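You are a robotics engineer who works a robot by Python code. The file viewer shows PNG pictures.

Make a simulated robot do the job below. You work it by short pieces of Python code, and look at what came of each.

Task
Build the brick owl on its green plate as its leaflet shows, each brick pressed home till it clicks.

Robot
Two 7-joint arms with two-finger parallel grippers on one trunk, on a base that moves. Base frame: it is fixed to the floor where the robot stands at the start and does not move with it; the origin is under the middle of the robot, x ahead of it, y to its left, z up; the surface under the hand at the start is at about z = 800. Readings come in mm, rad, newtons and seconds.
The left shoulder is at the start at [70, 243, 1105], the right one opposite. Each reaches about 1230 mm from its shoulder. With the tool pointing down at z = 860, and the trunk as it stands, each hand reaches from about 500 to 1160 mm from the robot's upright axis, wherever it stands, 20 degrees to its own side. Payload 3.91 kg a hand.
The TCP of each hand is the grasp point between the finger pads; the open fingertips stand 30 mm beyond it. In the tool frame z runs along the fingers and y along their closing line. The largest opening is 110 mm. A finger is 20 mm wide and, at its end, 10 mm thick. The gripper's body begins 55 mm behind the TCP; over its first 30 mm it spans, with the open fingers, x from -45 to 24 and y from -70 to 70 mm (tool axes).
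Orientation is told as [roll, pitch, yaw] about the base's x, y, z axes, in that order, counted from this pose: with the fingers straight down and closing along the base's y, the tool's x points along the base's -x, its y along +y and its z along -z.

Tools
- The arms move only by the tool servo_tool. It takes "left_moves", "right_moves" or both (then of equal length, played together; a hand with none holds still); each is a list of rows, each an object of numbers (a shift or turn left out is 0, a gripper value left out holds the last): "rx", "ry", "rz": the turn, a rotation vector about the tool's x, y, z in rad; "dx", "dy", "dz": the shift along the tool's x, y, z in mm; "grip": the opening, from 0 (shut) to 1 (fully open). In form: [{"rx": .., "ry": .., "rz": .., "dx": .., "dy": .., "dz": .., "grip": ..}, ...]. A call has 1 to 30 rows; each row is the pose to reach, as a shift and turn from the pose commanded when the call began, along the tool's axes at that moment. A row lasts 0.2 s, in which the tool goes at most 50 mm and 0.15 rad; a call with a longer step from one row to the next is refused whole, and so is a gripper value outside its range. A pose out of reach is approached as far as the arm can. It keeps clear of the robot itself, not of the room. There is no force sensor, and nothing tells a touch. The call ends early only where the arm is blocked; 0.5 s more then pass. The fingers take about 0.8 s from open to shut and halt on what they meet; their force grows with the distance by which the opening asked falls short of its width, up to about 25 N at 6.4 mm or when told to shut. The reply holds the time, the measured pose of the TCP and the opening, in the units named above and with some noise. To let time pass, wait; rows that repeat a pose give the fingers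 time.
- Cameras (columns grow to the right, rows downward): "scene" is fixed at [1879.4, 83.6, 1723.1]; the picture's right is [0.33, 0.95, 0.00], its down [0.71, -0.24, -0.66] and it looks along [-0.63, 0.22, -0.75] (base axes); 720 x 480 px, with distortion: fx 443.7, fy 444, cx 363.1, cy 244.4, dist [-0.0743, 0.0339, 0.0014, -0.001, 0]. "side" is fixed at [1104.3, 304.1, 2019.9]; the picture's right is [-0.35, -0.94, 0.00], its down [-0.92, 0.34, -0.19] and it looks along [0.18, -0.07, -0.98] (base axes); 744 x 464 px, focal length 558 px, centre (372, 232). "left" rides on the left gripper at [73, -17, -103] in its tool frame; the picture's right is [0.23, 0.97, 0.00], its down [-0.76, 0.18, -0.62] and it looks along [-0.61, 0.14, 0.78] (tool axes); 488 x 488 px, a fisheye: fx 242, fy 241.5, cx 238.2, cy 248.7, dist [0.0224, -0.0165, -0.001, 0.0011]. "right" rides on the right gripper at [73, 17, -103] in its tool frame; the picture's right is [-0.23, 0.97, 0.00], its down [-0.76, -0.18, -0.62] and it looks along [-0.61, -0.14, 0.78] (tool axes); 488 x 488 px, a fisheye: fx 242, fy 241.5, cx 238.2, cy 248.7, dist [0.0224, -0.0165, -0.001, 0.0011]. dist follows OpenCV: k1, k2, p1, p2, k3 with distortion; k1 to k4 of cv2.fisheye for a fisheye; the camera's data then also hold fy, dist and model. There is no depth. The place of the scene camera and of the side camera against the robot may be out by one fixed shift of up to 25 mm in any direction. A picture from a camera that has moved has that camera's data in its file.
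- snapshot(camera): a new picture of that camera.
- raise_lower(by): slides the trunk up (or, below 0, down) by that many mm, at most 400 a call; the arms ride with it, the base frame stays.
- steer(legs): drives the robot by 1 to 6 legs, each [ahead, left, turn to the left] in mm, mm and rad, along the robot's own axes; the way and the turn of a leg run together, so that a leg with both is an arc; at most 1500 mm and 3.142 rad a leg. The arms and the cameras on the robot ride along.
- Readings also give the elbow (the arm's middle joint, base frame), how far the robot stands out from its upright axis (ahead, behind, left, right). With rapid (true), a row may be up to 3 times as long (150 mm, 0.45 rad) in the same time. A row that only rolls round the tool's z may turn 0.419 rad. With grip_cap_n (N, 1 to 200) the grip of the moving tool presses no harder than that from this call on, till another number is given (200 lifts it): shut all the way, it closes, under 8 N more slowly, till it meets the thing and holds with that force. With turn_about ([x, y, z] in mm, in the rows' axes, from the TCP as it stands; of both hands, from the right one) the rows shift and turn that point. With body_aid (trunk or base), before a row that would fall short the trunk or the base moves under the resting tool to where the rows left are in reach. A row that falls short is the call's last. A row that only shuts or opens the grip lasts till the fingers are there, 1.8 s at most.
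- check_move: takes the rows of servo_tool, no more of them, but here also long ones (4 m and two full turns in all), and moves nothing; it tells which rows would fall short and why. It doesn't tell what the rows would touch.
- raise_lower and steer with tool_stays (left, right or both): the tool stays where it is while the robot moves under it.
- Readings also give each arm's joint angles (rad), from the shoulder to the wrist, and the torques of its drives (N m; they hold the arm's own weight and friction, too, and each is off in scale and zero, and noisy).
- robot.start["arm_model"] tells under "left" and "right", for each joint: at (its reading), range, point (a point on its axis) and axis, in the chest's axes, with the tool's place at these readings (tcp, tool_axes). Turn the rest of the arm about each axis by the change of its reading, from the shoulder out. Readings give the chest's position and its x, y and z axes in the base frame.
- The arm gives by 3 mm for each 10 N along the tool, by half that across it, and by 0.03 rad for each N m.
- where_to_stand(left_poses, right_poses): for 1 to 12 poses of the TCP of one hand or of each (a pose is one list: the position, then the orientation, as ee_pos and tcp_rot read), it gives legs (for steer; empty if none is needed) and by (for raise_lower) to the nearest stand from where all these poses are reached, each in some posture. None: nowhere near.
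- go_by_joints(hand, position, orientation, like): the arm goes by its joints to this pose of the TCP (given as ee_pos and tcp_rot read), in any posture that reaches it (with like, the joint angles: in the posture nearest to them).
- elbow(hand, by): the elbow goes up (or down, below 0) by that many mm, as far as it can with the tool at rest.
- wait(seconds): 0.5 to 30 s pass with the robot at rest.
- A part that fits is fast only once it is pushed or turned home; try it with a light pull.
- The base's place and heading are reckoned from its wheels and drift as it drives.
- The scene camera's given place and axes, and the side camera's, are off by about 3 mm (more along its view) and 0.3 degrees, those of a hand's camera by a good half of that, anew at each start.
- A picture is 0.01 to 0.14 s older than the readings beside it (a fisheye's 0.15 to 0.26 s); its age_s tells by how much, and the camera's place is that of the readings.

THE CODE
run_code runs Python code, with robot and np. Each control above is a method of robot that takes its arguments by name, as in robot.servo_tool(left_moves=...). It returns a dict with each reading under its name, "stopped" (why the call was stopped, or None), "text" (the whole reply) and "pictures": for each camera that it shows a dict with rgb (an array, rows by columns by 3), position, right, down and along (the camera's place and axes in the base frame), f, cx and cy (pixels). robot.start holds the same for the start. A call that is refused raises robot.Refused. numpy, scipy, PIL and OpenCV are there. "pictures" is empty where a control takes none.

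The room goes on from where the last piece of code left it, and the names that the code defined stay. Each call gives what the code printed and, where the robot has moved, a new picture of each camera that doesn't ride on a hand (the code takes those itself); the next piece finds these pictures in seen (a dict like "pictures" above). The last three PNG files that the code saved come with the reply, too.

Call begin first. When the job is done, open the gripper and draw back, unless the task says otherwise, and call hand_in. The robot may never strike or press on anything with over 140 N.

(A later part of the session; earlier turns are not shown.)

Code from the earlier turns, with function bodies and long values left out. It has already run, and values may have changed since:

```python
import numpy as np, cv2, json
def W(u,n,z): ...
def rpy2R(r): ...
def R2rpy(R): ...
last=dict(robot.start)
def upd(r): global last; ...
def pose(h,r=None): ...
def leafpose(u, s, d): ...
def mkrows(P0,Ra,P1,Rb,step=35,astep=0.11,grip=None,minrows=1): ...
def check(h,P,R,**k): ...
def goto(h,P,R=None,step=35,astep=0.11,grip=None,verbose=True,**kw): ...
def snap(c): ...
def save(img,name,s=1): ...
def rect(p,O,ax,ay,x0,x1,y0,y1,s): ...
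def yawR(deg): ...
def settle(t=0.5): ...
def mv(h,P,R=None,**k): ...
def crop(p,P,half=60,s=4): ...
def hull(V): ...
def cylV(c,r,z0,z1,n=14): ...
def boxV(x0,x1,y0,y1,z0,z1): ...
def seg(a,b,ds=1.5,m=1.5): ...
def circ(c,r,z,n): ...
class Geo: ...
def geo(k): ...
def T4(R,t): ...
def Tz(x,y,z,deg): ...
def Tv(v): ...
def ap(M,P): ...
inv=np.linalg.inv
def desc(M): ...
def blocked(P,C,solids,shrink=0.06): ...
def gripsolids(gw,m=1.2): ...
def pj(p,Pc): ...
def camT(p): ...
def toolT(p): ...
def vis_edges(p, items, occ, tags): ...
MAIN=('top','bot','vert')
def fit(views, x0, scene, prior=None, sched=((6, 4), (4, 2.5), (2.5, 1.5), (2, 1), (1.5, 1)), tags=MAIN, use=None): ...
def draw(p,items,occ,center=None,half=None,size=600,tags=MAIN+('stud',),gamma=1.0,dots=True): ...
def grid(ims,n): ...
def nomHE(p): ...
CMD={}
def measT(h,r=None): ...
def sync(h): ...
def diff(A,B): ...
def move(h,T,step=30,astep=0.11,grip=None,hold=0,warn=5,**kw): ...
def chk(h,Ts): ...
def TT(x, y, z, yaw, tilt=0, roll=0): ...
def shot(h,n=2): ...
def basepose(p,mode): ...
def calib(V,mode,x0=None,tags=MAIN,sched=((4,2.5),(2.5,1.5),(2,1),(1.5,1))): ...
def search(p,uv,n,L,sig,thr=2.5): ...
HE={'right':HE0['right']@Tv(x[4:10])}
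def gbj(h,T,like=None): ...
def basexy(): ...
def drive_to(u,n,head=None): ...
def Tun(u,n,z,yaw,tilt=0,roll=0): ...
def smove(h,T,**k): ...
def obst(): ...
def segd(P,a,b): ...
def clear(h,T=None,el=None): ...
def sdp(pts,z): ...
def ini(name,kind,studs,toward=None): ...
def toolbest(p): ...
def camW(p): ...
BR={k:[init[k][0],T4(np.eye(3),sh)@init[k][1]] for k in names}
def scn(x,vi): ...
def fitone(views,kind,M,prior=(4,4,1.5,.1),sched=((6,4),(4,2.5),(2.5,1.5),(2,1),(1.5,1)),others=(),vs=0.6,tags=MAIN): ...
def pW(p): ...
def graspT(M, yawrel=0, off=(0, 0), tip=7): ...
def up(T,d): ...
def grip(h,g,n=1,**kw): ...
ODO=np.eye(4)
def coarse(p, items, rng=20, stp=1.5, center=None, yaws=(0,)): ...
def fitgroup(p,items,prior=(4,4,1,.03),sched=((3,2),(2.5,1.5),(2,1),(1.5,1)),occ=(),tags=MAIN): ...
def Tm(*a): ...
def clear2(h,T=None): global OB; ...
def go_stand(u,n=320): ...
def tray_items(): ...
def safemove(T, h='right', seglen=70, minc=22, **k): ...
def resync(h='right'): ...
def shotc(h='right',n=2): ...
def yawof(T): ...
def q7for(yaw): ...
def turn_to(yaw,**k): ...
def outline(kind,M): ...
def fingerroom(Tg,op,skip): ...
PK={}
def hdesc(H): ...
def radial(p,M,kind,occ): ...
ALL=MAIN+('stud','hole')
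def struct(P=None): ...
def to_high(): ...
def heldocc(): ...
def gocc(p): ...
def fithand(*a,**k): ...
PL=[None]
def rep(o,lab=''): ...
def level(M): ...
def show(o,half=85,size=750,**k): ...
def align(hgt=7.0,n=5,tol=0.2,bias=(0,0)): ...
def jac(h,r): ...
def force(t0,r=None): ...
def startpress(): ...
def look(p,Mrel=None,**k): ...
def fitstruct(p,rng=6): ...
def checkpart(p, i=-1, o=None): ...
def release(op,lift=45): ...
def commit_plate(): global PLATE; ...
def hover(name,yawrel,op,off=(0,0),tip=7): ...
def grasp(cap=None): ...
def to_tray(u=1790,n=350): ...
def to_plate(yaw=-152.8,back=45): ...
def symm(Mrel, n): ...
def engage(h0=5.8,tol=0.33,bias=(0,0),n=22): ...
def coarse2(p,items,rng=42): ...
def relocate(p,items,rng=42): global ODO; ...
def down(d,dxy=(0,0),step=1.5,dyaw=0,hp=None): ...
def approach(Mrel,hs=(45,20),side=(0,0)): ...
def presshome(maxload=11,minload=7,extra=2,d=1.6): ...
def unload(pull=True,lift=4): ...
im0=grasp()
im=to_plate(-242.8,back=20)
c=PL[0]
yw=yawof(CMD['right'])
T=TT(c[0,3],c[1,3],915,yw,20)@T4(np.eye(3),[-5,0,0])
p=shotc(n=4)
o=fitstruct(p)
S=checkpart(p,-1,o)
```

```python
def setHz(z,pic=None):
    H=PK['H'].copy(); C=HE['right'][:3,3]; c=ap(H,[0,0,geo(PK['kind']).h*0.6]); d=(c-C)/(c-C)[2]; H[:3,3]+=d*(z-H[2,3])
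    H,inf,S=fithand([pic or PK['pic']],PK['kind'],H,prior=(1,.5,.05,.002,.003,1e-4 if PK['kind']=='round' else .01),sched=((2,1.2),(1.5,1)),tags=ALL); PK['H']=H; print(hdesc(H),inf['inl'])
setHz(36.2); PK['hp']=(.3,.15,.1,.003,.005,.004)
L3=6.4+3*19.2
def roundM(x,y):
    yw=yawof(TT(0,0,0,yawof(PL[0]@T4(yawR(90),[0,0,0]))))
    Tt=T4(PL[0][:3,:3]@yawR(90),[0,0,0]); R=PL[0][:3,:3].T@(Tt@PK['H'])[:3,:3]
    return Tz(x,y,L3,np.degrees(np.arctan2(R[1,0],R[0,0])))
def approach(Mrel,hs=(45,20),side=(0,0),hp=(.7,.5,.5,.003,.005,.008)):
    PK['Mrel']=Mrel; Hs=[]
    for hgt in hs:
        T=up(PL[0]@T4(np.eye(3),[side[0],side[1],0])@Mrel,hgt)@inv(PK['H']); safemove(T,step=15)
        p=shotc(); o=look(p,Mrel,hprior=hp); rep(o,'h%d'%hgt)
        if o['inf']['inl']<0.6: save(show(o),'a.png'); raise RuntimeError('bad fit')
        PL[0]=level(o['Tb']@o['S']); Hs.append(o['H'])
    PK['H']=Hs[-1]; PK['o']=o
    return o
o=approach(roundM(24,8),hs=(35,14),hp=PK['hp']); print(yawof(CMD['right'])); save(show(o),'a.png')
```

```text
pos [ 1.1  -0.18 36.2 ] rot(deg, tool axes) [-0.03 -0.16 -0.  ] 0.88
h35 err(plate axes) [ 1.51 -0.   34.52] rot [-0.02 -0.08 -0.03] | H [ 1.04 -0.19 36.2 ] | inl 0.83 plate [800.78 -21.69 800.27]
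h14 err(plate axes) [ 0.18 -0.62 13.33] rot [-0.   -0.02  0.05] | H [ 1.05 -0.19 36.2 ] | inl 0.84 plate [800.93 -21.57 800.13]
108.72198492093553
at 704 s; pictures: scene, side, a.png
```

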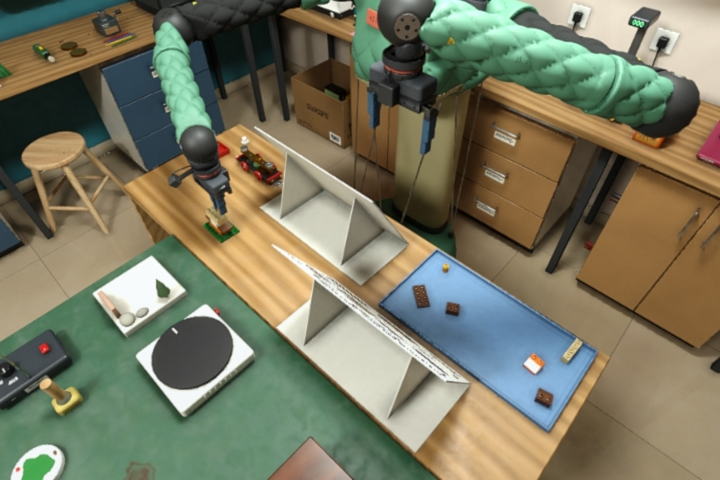

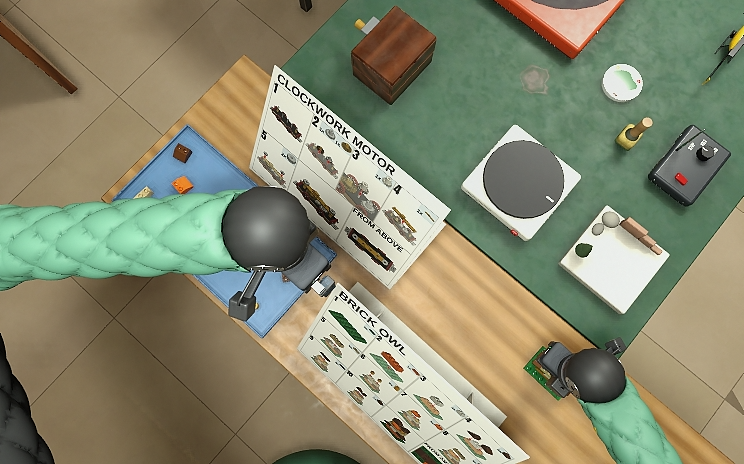

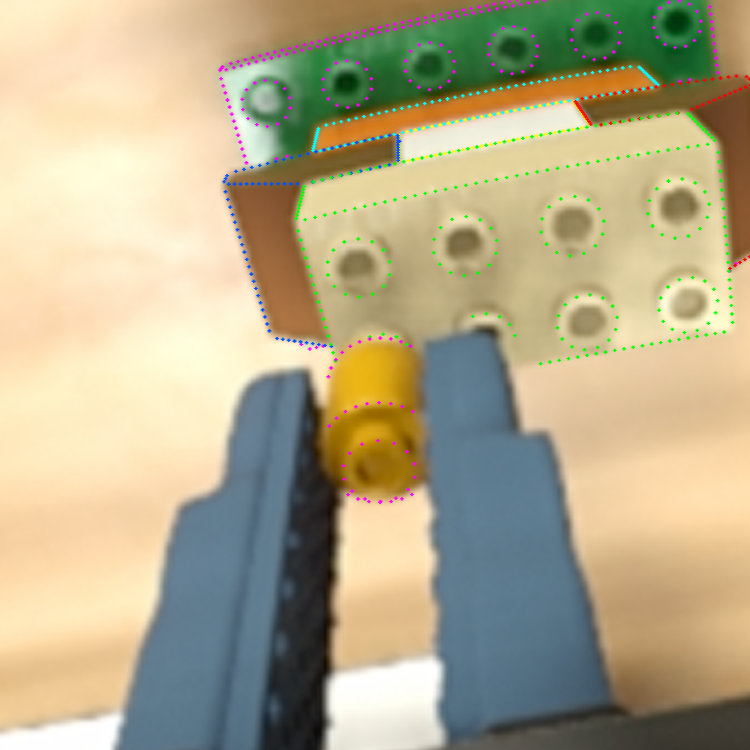

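```python
ok=engage(); print(ok)
if ok: print('home',presshome(7,5,d=1.2))
save(show(PK['o']),'a.png')
```

```text
align err(plate axes) [ 0.16 -0.29  4.67] rot [ 0.   -0.05 -0.01] | H [ 1.01 -0.32 36.32] | inl 0.82 plate [801.21 -21.88 800.72]
d 0.7 [0. 0.] | cmd h 4.0 lag 1.3 err [ 0.08 -0.35  4.7 ] rot [-0.   -0.03 -0.02] H [ 1.05 -0.22 36.2 ] inl 0.82 Fz -2
d 0.0 [-0.06  0.24] | cmd h 4.0 lag -0.4 err [-0.28  0.1   5.  ] rot [0.01 0.08 0.02] H [ 1.04 -0.23 36.2 ] inl 0.84 Fz -2
d 0.7 [0. 0.] | cmd h 3.3 lag -0.1 err [0.07 0.1  4.08] rot [ 0.    0.01 -0.16] H [ 1.03 -0.23 36.2 ] inl 0.83 Fz -0
d 0.7 [0. 0.] | cmd h 2.6 lag 0.1 err [0.16 0.19 3.66] rot [-0.03  0.03  0.17] H [ 1.03 -0.22 36.2 ] inl 0.83 Fz -1
d 0.7 [0. 0.] | cmd h 1.9 lag 0.4 err [0.18 0.09 3.3 ] rot [0.07 0.04 0.02] H [ 1.05 -0.22 36.21] inl 0.82 Fz -0
d 1.2 [0. 0.] | cmd h 0.7 lag 1.3 err [0.15 0.09 2.83] rot [-0.04 -0.06  0.03] H [ 1.04 -0.21 36.2 ] inl 0.85 Fz 2
d 1.2 [0. 0.] | cmd h -0.5 lag 0.2 err [0.12 0.12 1.76] rot [ 0.02 -0.1   0.11] H [ 1.06 -0.23 36.2 ] inl 0.83 Fz 3
True
d 1.2 [0. 0.] | cmd h -1.7 lag 0.5 err [0.19 0.08 0.39] rot [0.08 0.03 0.13] H [ 1.04 -0.23 36.2 ] inl 0.83 Fz 2
d 1.2 [0. 0.] | cmd h -2.9 lag 0.7 err [ 0.24  0.17 -0.08] rot [-0.04  0.02  0.08] H [ 1.05 -0.24 36.2 ] inl 0.82 Fz 3
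d 1.2 [0. 0.] | cmd h -4.1 lag 1.9 err [ 0.25  0.13 -0.07] rot [-0.03  0.04  0.09] H [ 1.07 -0.23 36.2 ] inl 0.81 Fz 6
d 1.2 [0. 0.] | cmd h -5.3 lag 3.0 err [ 0.23  0.2  -0.09] rot [-0.07  0.03  0.1 ] H [ 1.02 -0.22 36.2 ] inl 0.82 Fz 6
home True
at 717 s; pictures: scene, side, a.png
```

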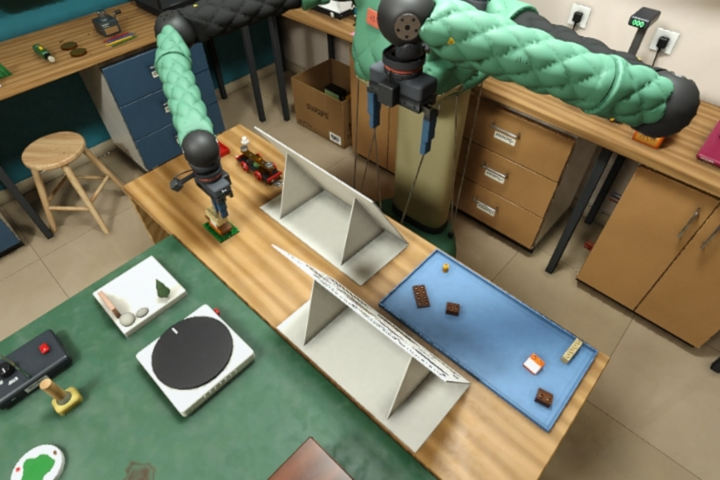

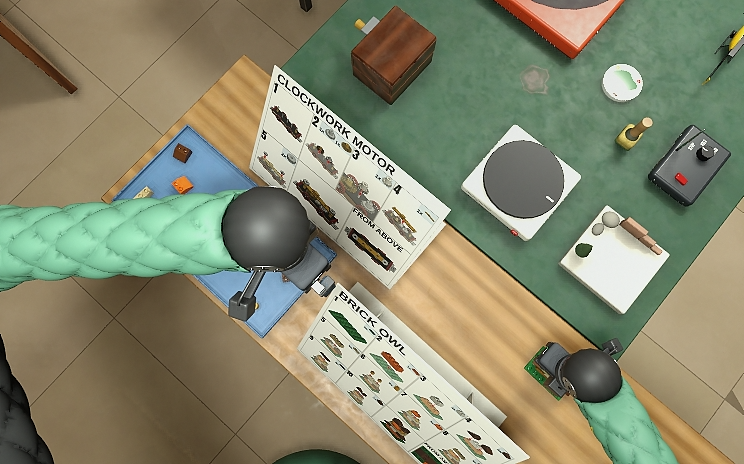

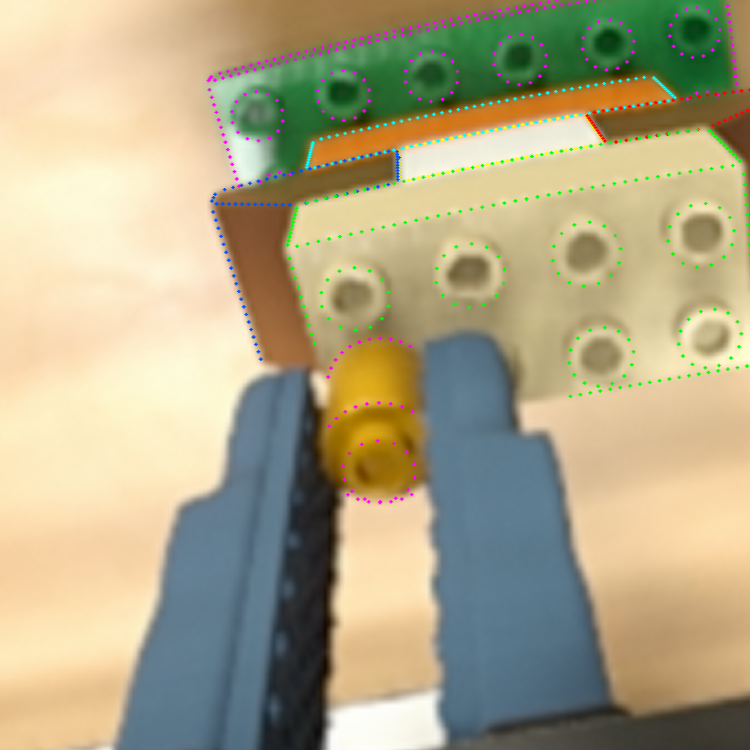

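```python
down(1.3); down(1.3)
unload(pull=False)
save(release(26),'a.png'); commit_plate()
im=to_tray()
save(np.hstack([im,hover('round1',-100,28,tip=7)]),'b.png')
```

```text
d 1.3 [0. 0.] | cmd h -6.6 lag 4.3 err [ 0.23  0.17 -0.11] rot [-0.   -0.01  0.13] H [ 1.04 -0.23 36.2 ] inl 0.82 Fz 10
d 1.3 [0. 0.] | cmd h -7.9 lag 7.0 err [ 0.26  0.15 -0.16] rot [ 0.03 -0.05  0.12] H [ 1.03 -0.23 36.2 ] inl 0.83 Fz 11
d -6.7 [0. 0.] | cmd h -1.3 lag -0.1 err [ 0.22  0.19 -0.1 ] rot [-0.   -0.03  0.1 ] H [ 1.02 -0.22 36.2 ] inl 0.82 Fz -0
plate [800.90 -21.17 799.88] rpy[0.00 0.00 18.62] inl 0.83
part round off [ 0.05 -0.    0.55] inl 0.83
base [1797.77  288.53] -69.44
{'fore': 168, 'wrist': 164, 'body': 145, 'cam': 258, 'fing': 141}
relocate: shift [-3.96 22.63 -0.  ] dz -2.3 yaw -0.22 inl 0.91
q7 (np.float64(-9.9185953919403), np.float64(-1.4098878532375043)) room {'rim': np.float64(8.3)}
{'fore': 119, 'wrist': 89, 'body': 71, 'cam': 181, 'fing': 87}
hover fit [1215.73 482.85 804.13] rpy[0.00 0.00 -6.71] moved [ 1.67 -0.17 -0.17] inl 0.86
room {'rim': np.float64(9.1)}
at 754 s; pictures: scene, side, a.png, b.png
```

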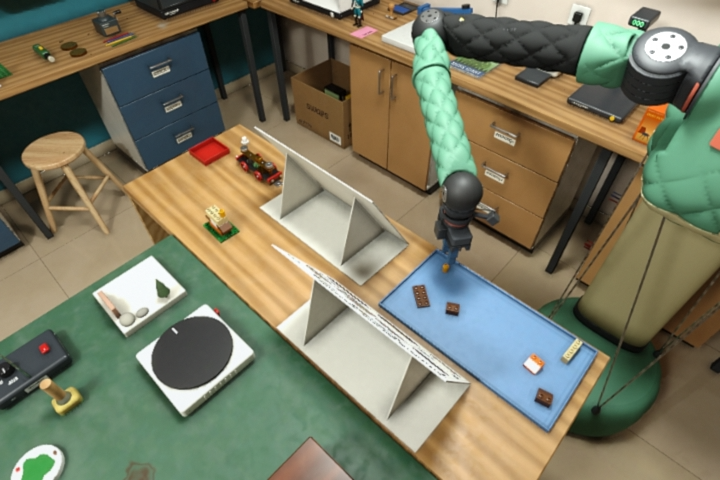

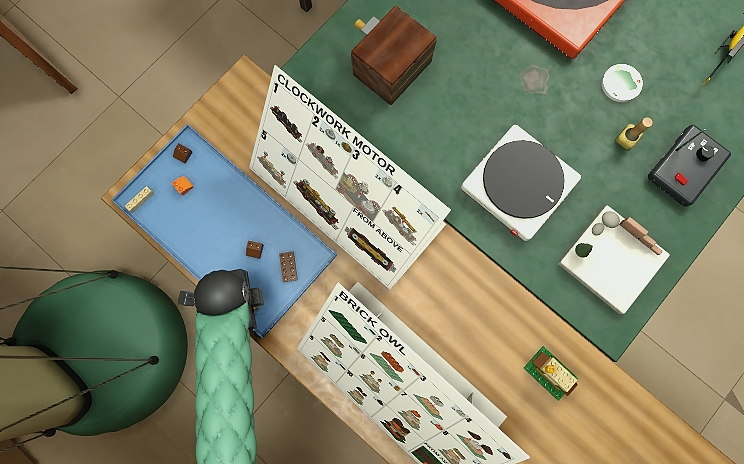

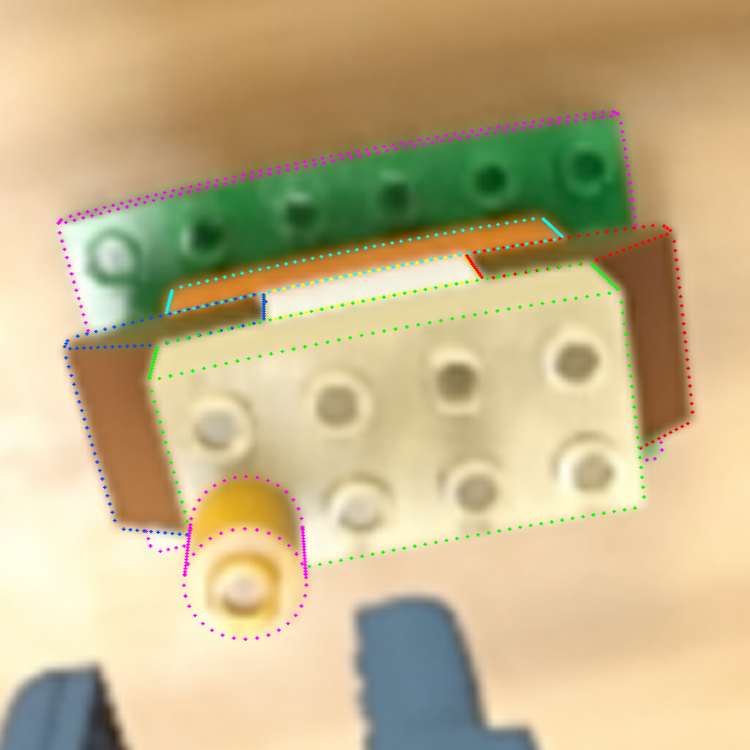

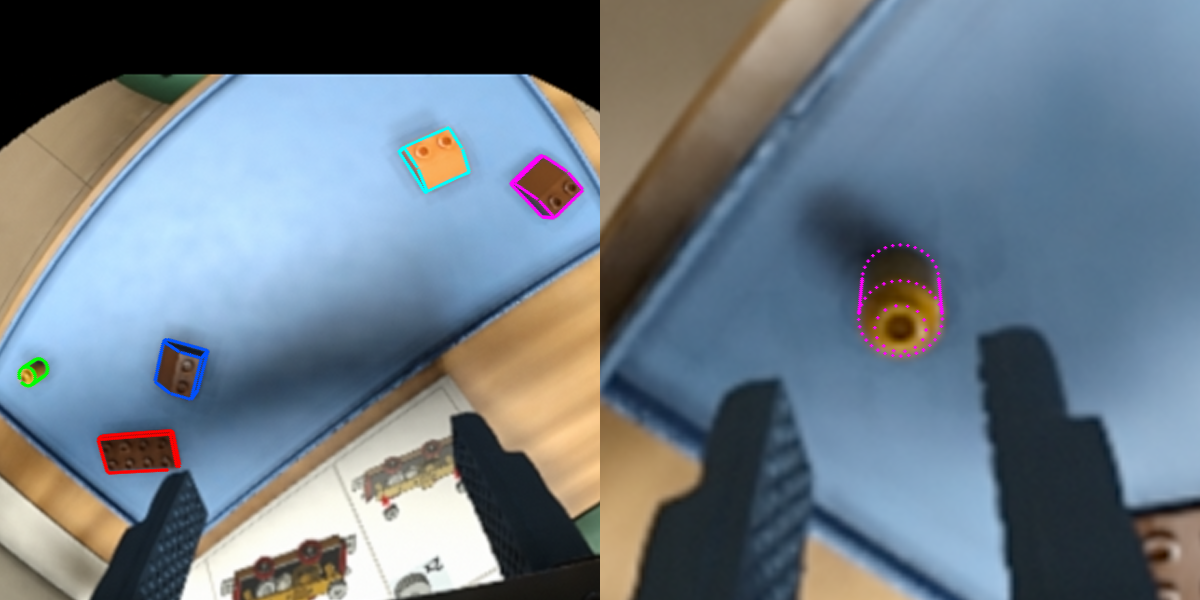

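```python
im0=grasp(); save(im0,'a.png')
im=to_plate(-242.8,back=20)
setHz(36.2); PK['hp']=(.3,.15,.1,.003,.005,.004)
o=approach(roundM(-24,8),hs=(40,14),hp=PK['hp']); save(np.hstack([im,show(o)]),'b.png')
```

```text
pre fit moved [-0.03 -0.2  -0.16] inl 0.73
at grasp [ 0.51 -0.75 -0.2 ]
open   pos [ 0.93 -0.74 37.09] rot(deg, tool axes) [ 0.01  0.01 -0.  ] inl 0.80
width 14.3
lifted pos [-0.31 -0.19 37.08] rot(deg, tool axes) [ 0.01 -0.07  0.  ] inl 0.91 width 14.3
base [875.64 396.29] -69.96
{'fore': 145, 'wrist': 95, 'body': 92, 'cam': 191, 'fing': 140} q [1.524, 0.588, -1.628, 1.775, -1.635, 1.491, 1.187] elbow [[ 290.57  -60.13 1257.5 ]]
relocate: shift [-15.24  -7.    -0.  ] dz -0.6 yaw -1.05 inl 0.88
pos [ 0.17 -0.03 36.2 ] rot(deg, tool axes) [ 0.01 -0.09  0.  ] 0.8666666666666667
h40 err(plate axes) [ 0.16 -0.68 39.64] rot [-0.2   0.01  0.12] | H [ 0.15 -0.03 36.21] | inl 0.77 plate [779.12  -3.28 800.31]
h14 err(plate axes) [-1.1   0.33 13.7 ] rot [-0.21 -0.    0.12] | H [ 0.12 -0.03 36.2 ] | inl 0.81 plate [779.66  -3.07 799.98]
at 791 s; pictures: scene, side, a.png, b.png
```

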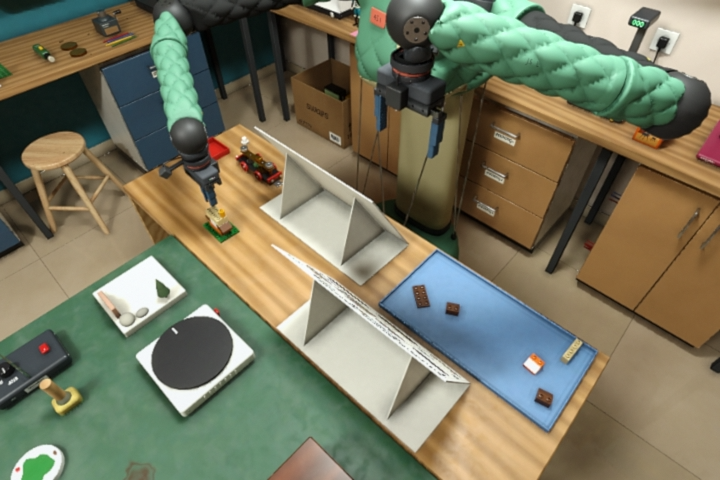

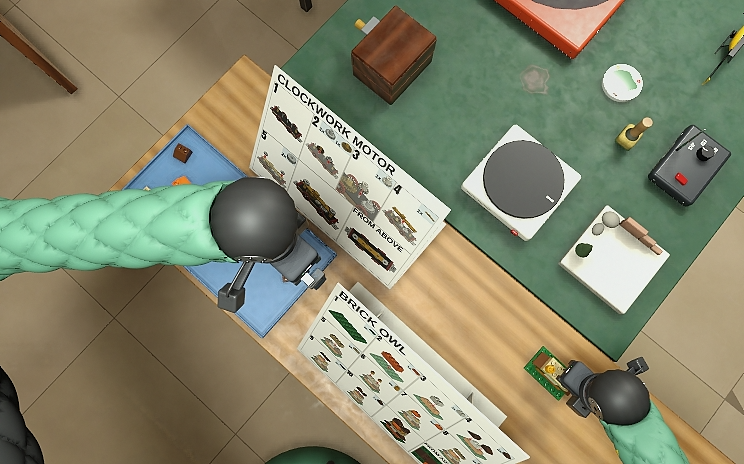

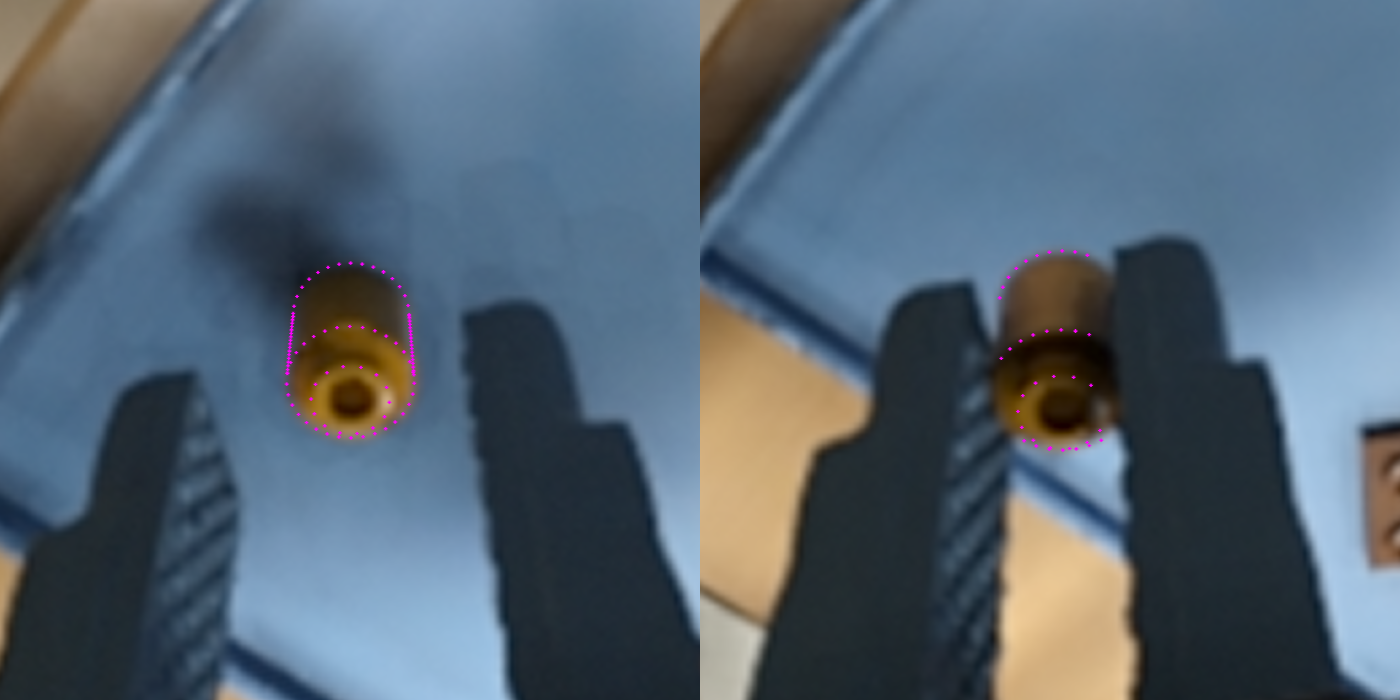

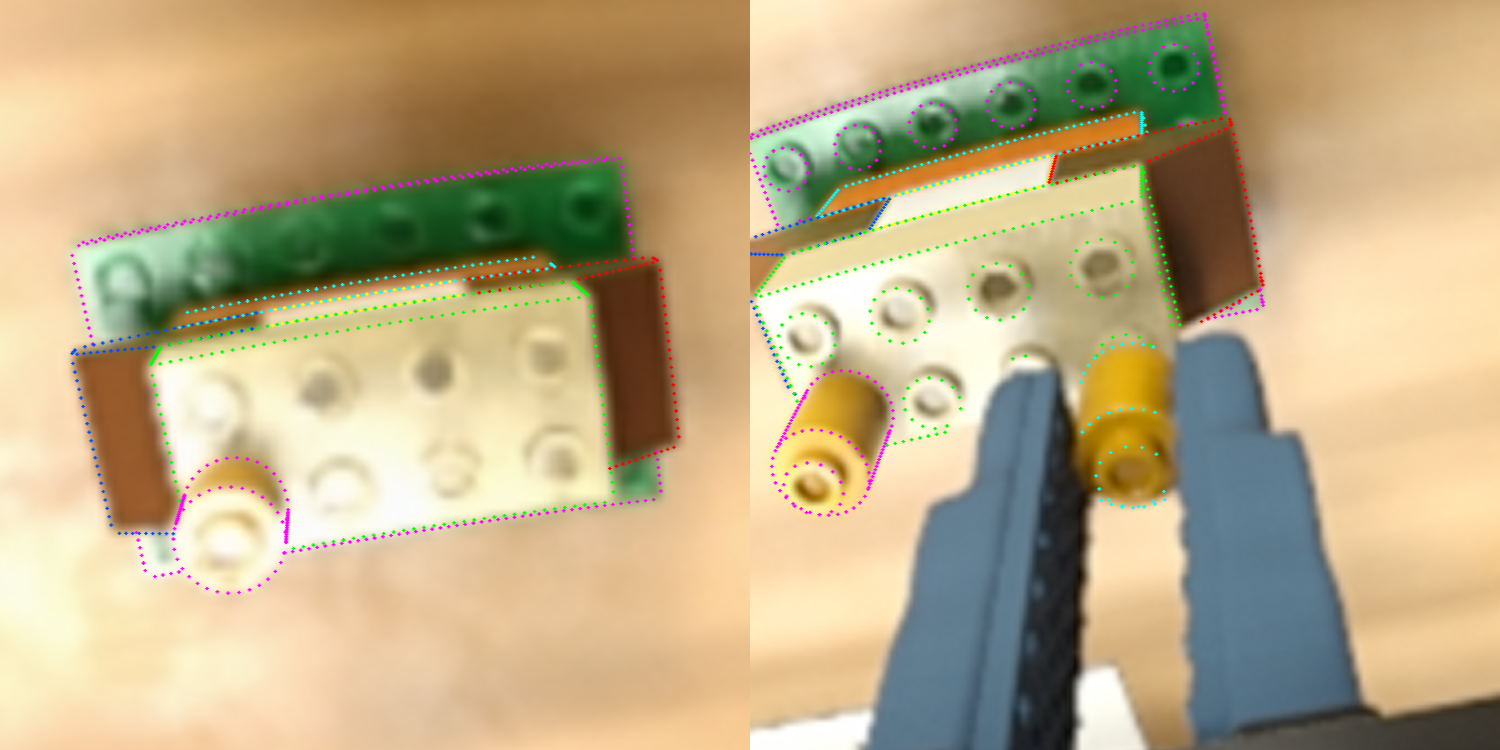

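```python
ok=engage(); print(ok)
if ok: print('home',presshome(8.5,6.5,d=1.2))
save(show(PK['o']),'a.png')
```

```text
align err(plate axes) [-0.29 -0.16  3.98] rot [-0.17  0.08  0.23] | H [ 0.08 -0.11 36.31] | inl 0.83 plate [779.6   -3.15 801.5 ]
d 0.0 [0.21 0.11] | cmd h 4.0 lag -1.5 err [-0.16  0.88  4.53] rot [-0.23  0.11  0.21] H [ 0.2  -0.06 36.21] inl 0.86 Fz -1
d 0.0 [ 0.09 -0.49] | cmd h 4.0 lag 0.3 err [-0.22 -0.4   5.07] rot [-0.23  0.14  0.25] H [ 0.11 -0.05 36.21] inl 0.83 Fz -1
d 0.0 [0.15 0.28] | cmd h 4.0 lag -0.3 err [0.07 0.63 4.53] rot [-0.21  0.15  0.2 ] H [ 0.12 -0.04 36.21] inl 0.83 Fz -1
d 0.0 [-0.05 -0.44] | cmd h 4.0 lag -0.9 err [0.6  0.01 4.87] rot [-0.24  0.07  0.17] H [ 0.13 -0.05 36.21] inl 0.83 Fz 1
d 0.0 [-0.42 -0.01] | cmd h 4.0 lag 0.3 err [-0.62 -0.3   5.42] rot [-0.21  0.11  0.21] H [ 0.13 -0.05 36.21] inl 0.84 Fz 0
d 0.4 [0.43 0.21] | cmd h 3.6 lag -0.4 err [0.46 0.08 5.02] rot [-0.22  0.13  0.2 ] H [ 0.13 -0.04 36.21] inl 0.83 Fz 1
d 0.0 [-0.32 -0.06] | cmd h 3.6 lag -0.4 err [0.43 0.13 4.92] rot [-0.27  0.16  0.21] H [ 0.13 -0.04 36.21] inl 0.83 Fz 1
d 0.0 [-0.3  -0.09] | cmd h 3.6 lag -0.4 err [0.43 0.12 4.94] rot [-0.27  0.16  0.2 ] H [ 0.12 -0.05 36.21] inl 0.84 Fz 1
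d 0.0 [-0.3  -0.09] | cmd h 3.6 lag -0.8 err [-0.78 -0.12  4.26] rot [-0.26  0.16  0.24] H [ 0.13 -0.06 36.21] inl 0.86 Fz -3
d 0.0 [0.49 0.08] | cmd h 3.6 lag -0.8 err [-0.71 -0.14  4.34] rot [-0.28  0.16  0.23] H [ 0.12 -0.05 36.21] inl 0.84 Fz -3
d 0.0 [0.49 0.1 ] | cmd h 3.6 lag -1.1 err [0.21 0.12 4.68] rot [-0.22  0.15  0.09] H [ 0.13 -0.05 36.21] inl 0.83 Fz -1
d 0.7 [0. 0.] | cmd h 2.9 lag -1.2 err [-0.26  0.01  3.95] rot [-0.2   0.14  0.23] H [ 0.13 -0.06 36.21] inl 0.85 Fz -0
d 0.7 [0. 0.] | cmd h 2.2 lag -0.9 err [-0.26  0.04  3.46] rot [-0.24  0.15  0.24] H [ 0.12 -0.04 36.21] inl 0.85 Fz 1
d 1.2 [0. 0.] | cmd h 1.0 lag 0.5 err [-0.25 -0.04  2.89] rot [-0.17  0.13  0.25] H [ 0.14 -0.04 36.21] inl 0.84 Fz 1
d 1.2 [0. 0.] | cmd h -0.2 lag 0.0 err [-0.21 -0.02  1.53] rot [-0.2   0.16  0.22] H [ 0.12 -0.05 36.21] inl 0.86 Fz 2
d 1.2 [0. 0.] | cmd h -1.4 lag 0.5 err [-0.28  0.06  0.09] rot [-0.28  0.04  0.2 ] H [ 0.11 -0.04 36.21] inl 0.86 Fz -2
d 1.2 [0. 0.] | cmd h -2.6 lag 1.7 err [-0.26  0.05  0.06] rot [-0.19  0.1   0.21] H [ 0.12 -0.05 36.21] inl 0.86 Fz 4
True
d 1.2 [0. 0.] | cmd h -3.8 lag 2.9 err [-0.26  0.06  0.07] rot [-0.23  0.06  0.19] H [ 0.12 -0.05 36.21] inl 0.86 Fz 4
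d 1.2 [0. 0.] | cmd h -5.0 lag 4.1 err [-0.2   0.08 -0.01] rot [-0.24  0.17  0.18] H [ 0.13 -0.05 36.21] inl 0.87 Fz 5
d 1.2 [0. 0.] | cmd h -6.2 lag 5.3 err [-0.22  0.03  0.03] rot [-0.25  0.09  0.23] H [ 0.12 -0.05 36.21] inl 0.86 Fz 9
d 1.2 [0. 0.] | cmd h -7.4 lag 6.4 err [-0.22  0.02 -0.02] rot [-0.25  0.08  0.23] H [ 0.14 -0.05 36.21] inl 0.87 Fz 8
home True
at 814 s; pictures: scene, side, a.png
```

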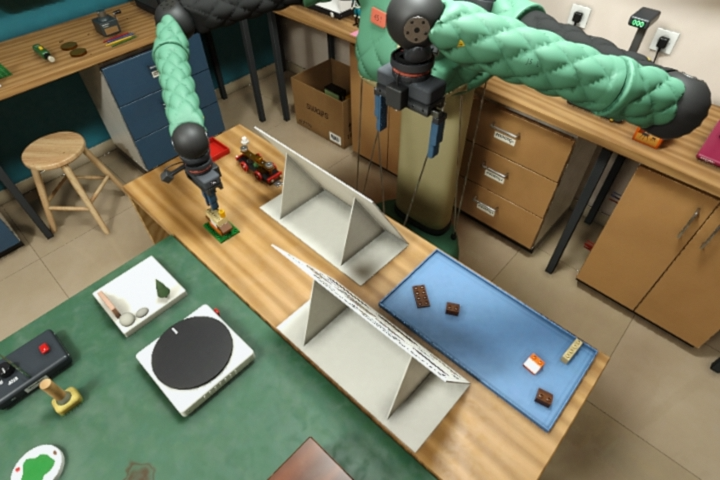

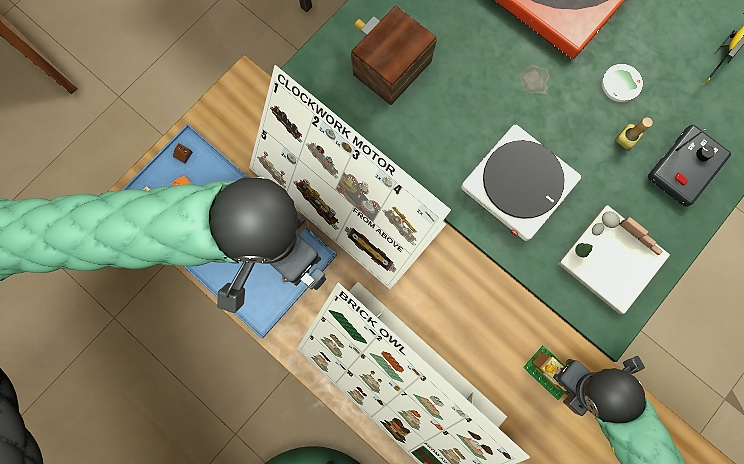

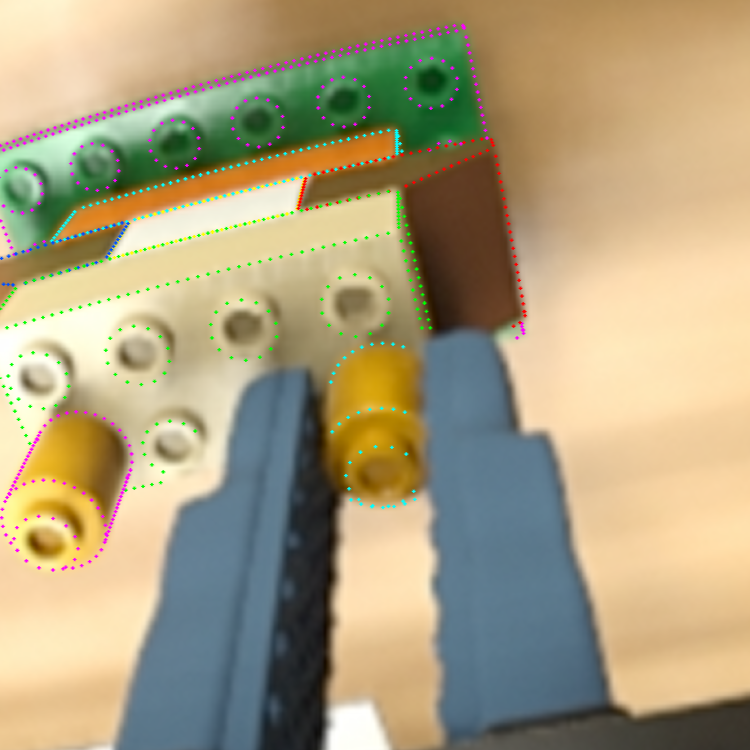

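```python
unload(pull=False)
save(release(24),'a.png'); commit_plate()
im=to_tray()
save(np.hstack([im,hover('beak',180,44,off=(-11.8,0),tip=2.6)]),'b.png')
```

```text
d -6.1 [0. 0.] | cmd h -1.3 lag 0.4 err [-0.25  0.03  0.08] rot [-0.23  0.09  0.23] H [ 0.13 -0.04 36.21] inl 0.86 Fz -0
plate [780.28 -3.02 800.64] rpy[0.00 0.00 17.30] inl 0.78
part round off [-0.07  0.02  0.2 ] inl 0.79
base [1793.01  279.16] -70.47
{'fore': 166, 'wrist': 162, 'body': 142, 'cam': 255, 'fing': 139}
relocate: shift [-1.14 11.52  0.  ] dz -1.7 yaw -0.19 inl 0.86
q7 (np.float64(20.07484048320191), np.float64(-1.9073720632445226)) room {'slopeA': np.float64(14.2), 'rim': np.float64(60.7)}
{'fore': 119, 'wrist': 127, 'body': 121, 'cam': 233, 'fing': 114}
hover fit [1524.61 497.70 803.78] rpy[0.00 0.00 101.91] moved [-1.73 -0.08 -0.52] inl 0.94
room {'rim': np.float64(62.3)}
at 849 s; pictures: scene, side, a.png, b.png
```

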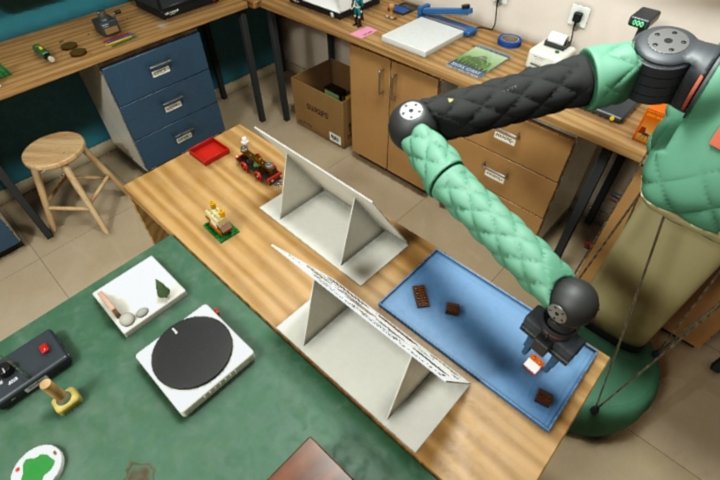

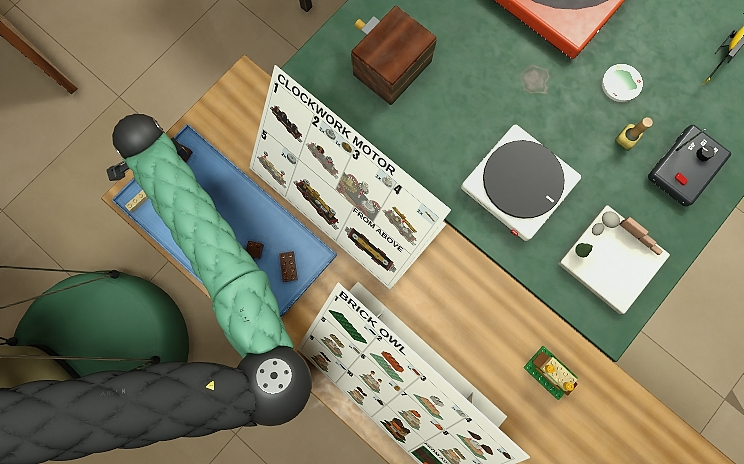

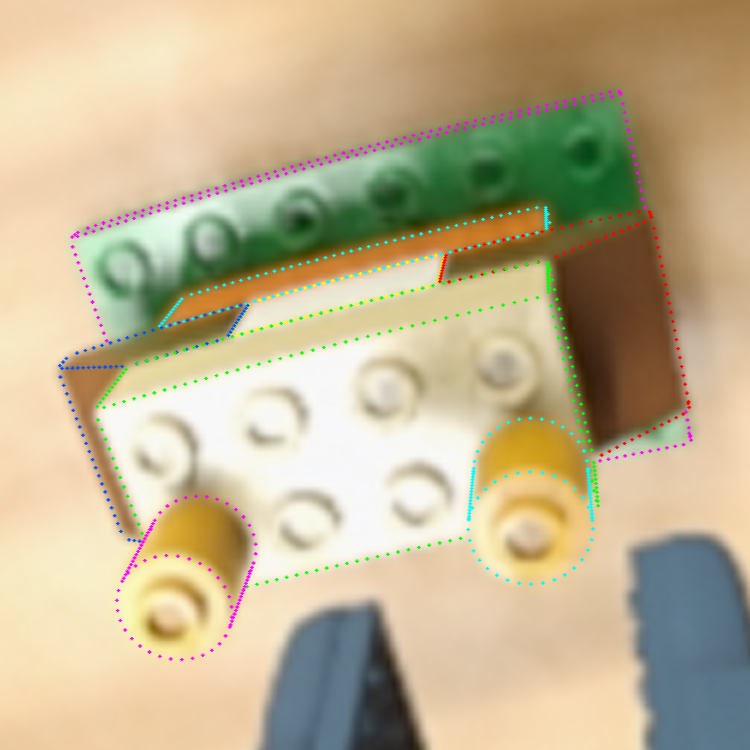

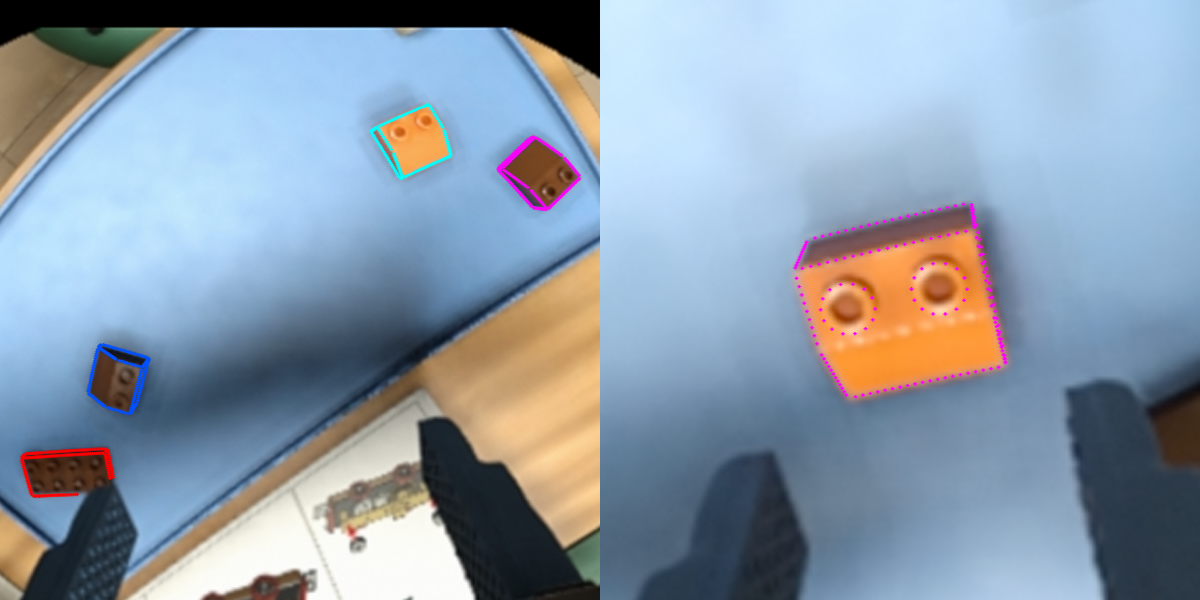

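```python
im0=grasp(); save(im0,'a.png')
im=to_plate(-242.8,back=25)
print(hdesc(PK['H']))
o=approach(Tz(0,16,L3,-90),hs=(45,28,8),side=(0,14)); save(np.hstack([im,show(o)]),'b.png')
```

```text
pre fit moved [-0.72 -0.84 -0.65] inl 0.93
at grasp [-1.23  0.09  0.2 ]
open   pos [12.18  1.62 33.44] rot(deg, tool axes) [-0.   -0.09  0.03] inl 0.95
width 31.1
lifted pos [12.22 -0.32 32.25] rot(deg, tool axes) [-0.15 -0.87  2.52] inl 0.90 width 31.1
base [850.58 401.3 ] -71.33
{'fore': 139, 'wrist': 88, 'body': 85, 'cam': 184, 'fing': 136} q [1.501, 0.548, -1.595, 1.791, -1.648, 1.518, 1.234] elbow [[ 268.83  -57.39 1239.8 ]]
relocate: shift [-14.29 -14.77   0.  ] dz -0.1 yaw -0.97 inl 0.77
pos [12.22 -0.32 32.25] rot(deg, tool axes) [-0.15 -0.87  2.52]
h45 err(plate axes) [-1.46 13.92 45.69] rot [ 0.18  0.13 -0.33] | H [12.45 -0.15 31.65] | inl 0.79 plate [764.05  -4.36 800.21]
h28 err(plate axes) [-0.5  13.78 29.28] rot [ 0.14  0.13 -0.3 ] | H [12.47 -0.14 31.66] | inl 0.83 plate [763.8   -3.77 799.77]
h8 err(plate axes) [-0.38 14.57  8.56] rot [ 0.35  0.13 -0.31] | H [12.49 -0.17 31.67] | inl 0.84 plate [763.59  -4.24 800.13]
at 884 s; pictures: scene, side, a.png, b.png
```

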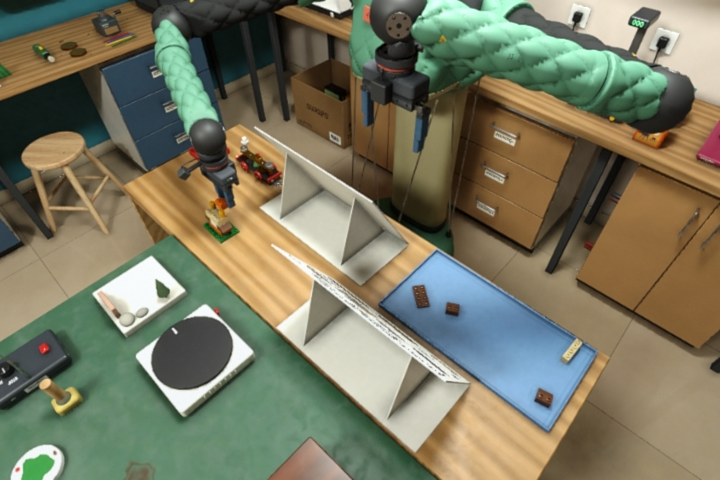

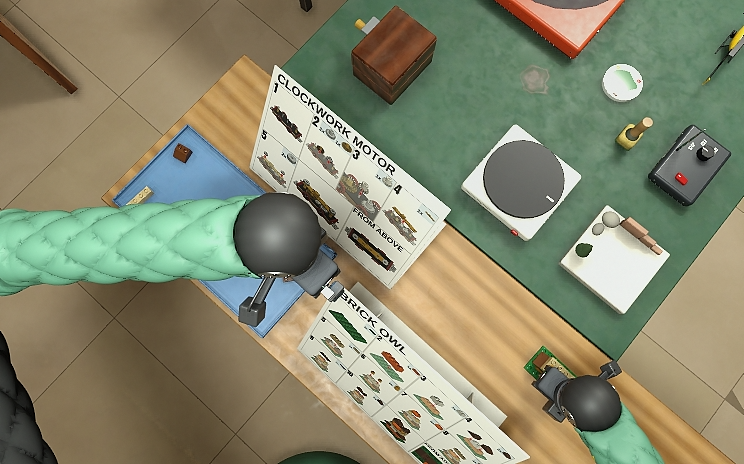

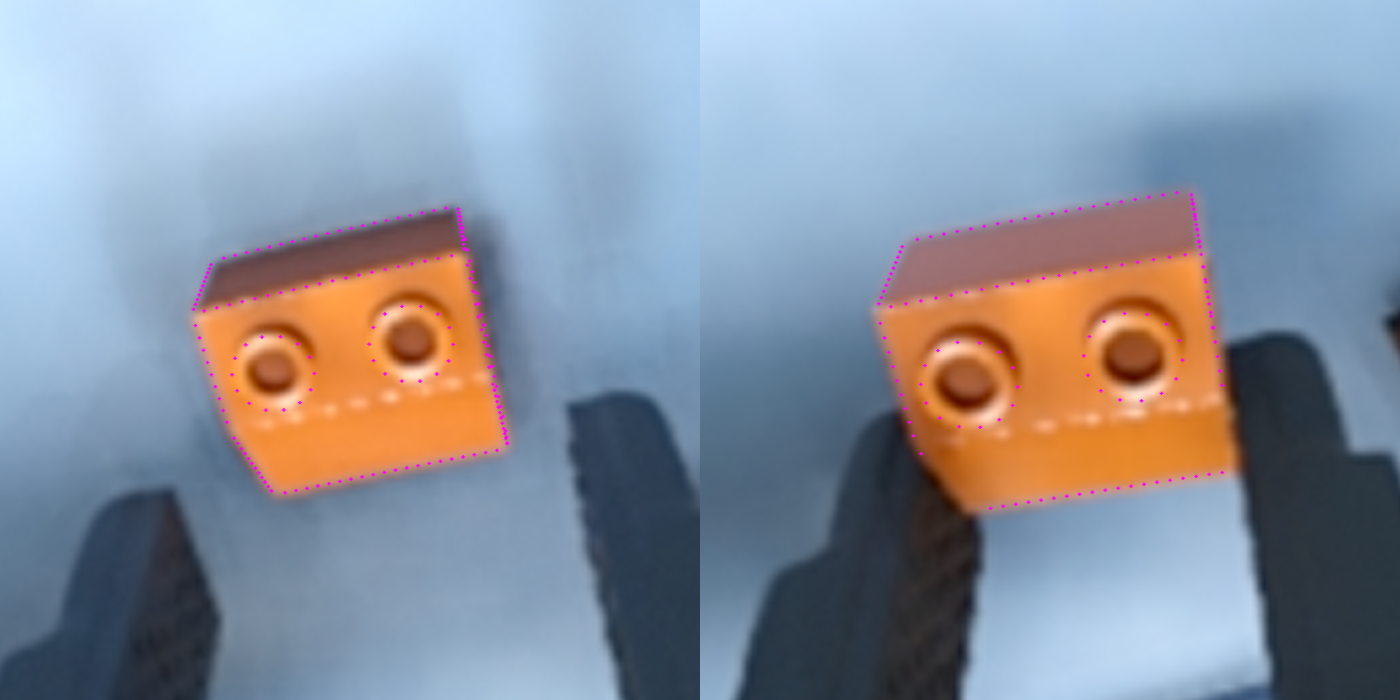

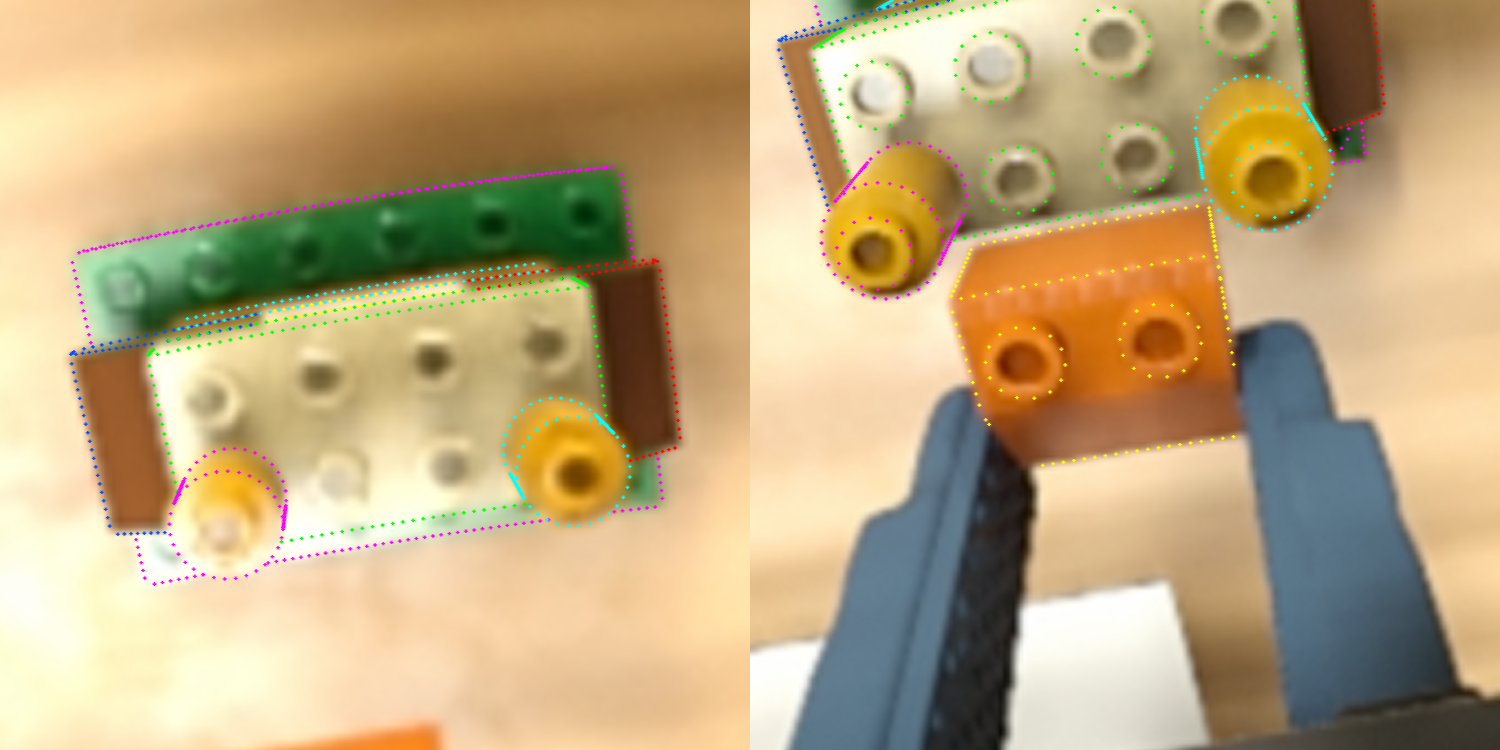

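```python
PK['hp']=(.5,.4,.4,.006,.02,.015)
startpress(); o=PK['o']; ims=[]
for ty in(11,9,6.5,4,2,0.3):
    e=o['e']; o=down((e[2]-6.5)*0.8,(-0.8*e[0],ty-e[1]),step=1.5); ims.append(show(o,size=500,tags=MAIN))
save(grid(ims,3),'a.png')
```

```text
d 1.6 [ 0.3  -3.57] | cmd h 6.9 lag -0.4 err [ 0.32 11.24  6.39] rot [ 0.94  0.39 -0.02] H [12.49 -0.32 31.56] inl 0.84 Fz -2
d -0.1 [-0.26 -2.24] | cmd h 7.0 lag -0.4 err [0.09 8.5  6.52] rot [ 0.76  0.4  -0.08] H [12.48 -0.28 31.65] inl 0.83 Fz 0
d 0.0 [-0.07 -2.  ] | cmd h 7.0 lag 0.4 err [0.68 6.05 6.27] rot [ 0.68  0.4  -0.07] H [12.42 -0.32 31.72] inl 0.83 Fz -1
d -0.2 [-0.54 -2.05] | cmd h 7.2 lag -0.1 err [0.39 4.01 6.5 ] rot [ 0.65  0.38 -0.25] H [12.43 -0.31 31.68] inl 0.81 Fz -1
d -0.0 [-0.31 -2.01] | cmd h 7.2 lag -1.4 err [0.17 3.1  6.08] rot [ 0.71  0.35 -0.31] H [12.4  -0.32 31.71] inl 0.81 Fz -2
d -0.3 [-0.14 -2.8 ] | cmd h 7.5 lag 0.8 err [ 0.28 -0.5   7.44] rot [ 0.65  0.37 -0.56] H [12.51 -0.29 31.54] inl 0.80 Fz -3
at 893 s; pictures: scene, side, a.png
```

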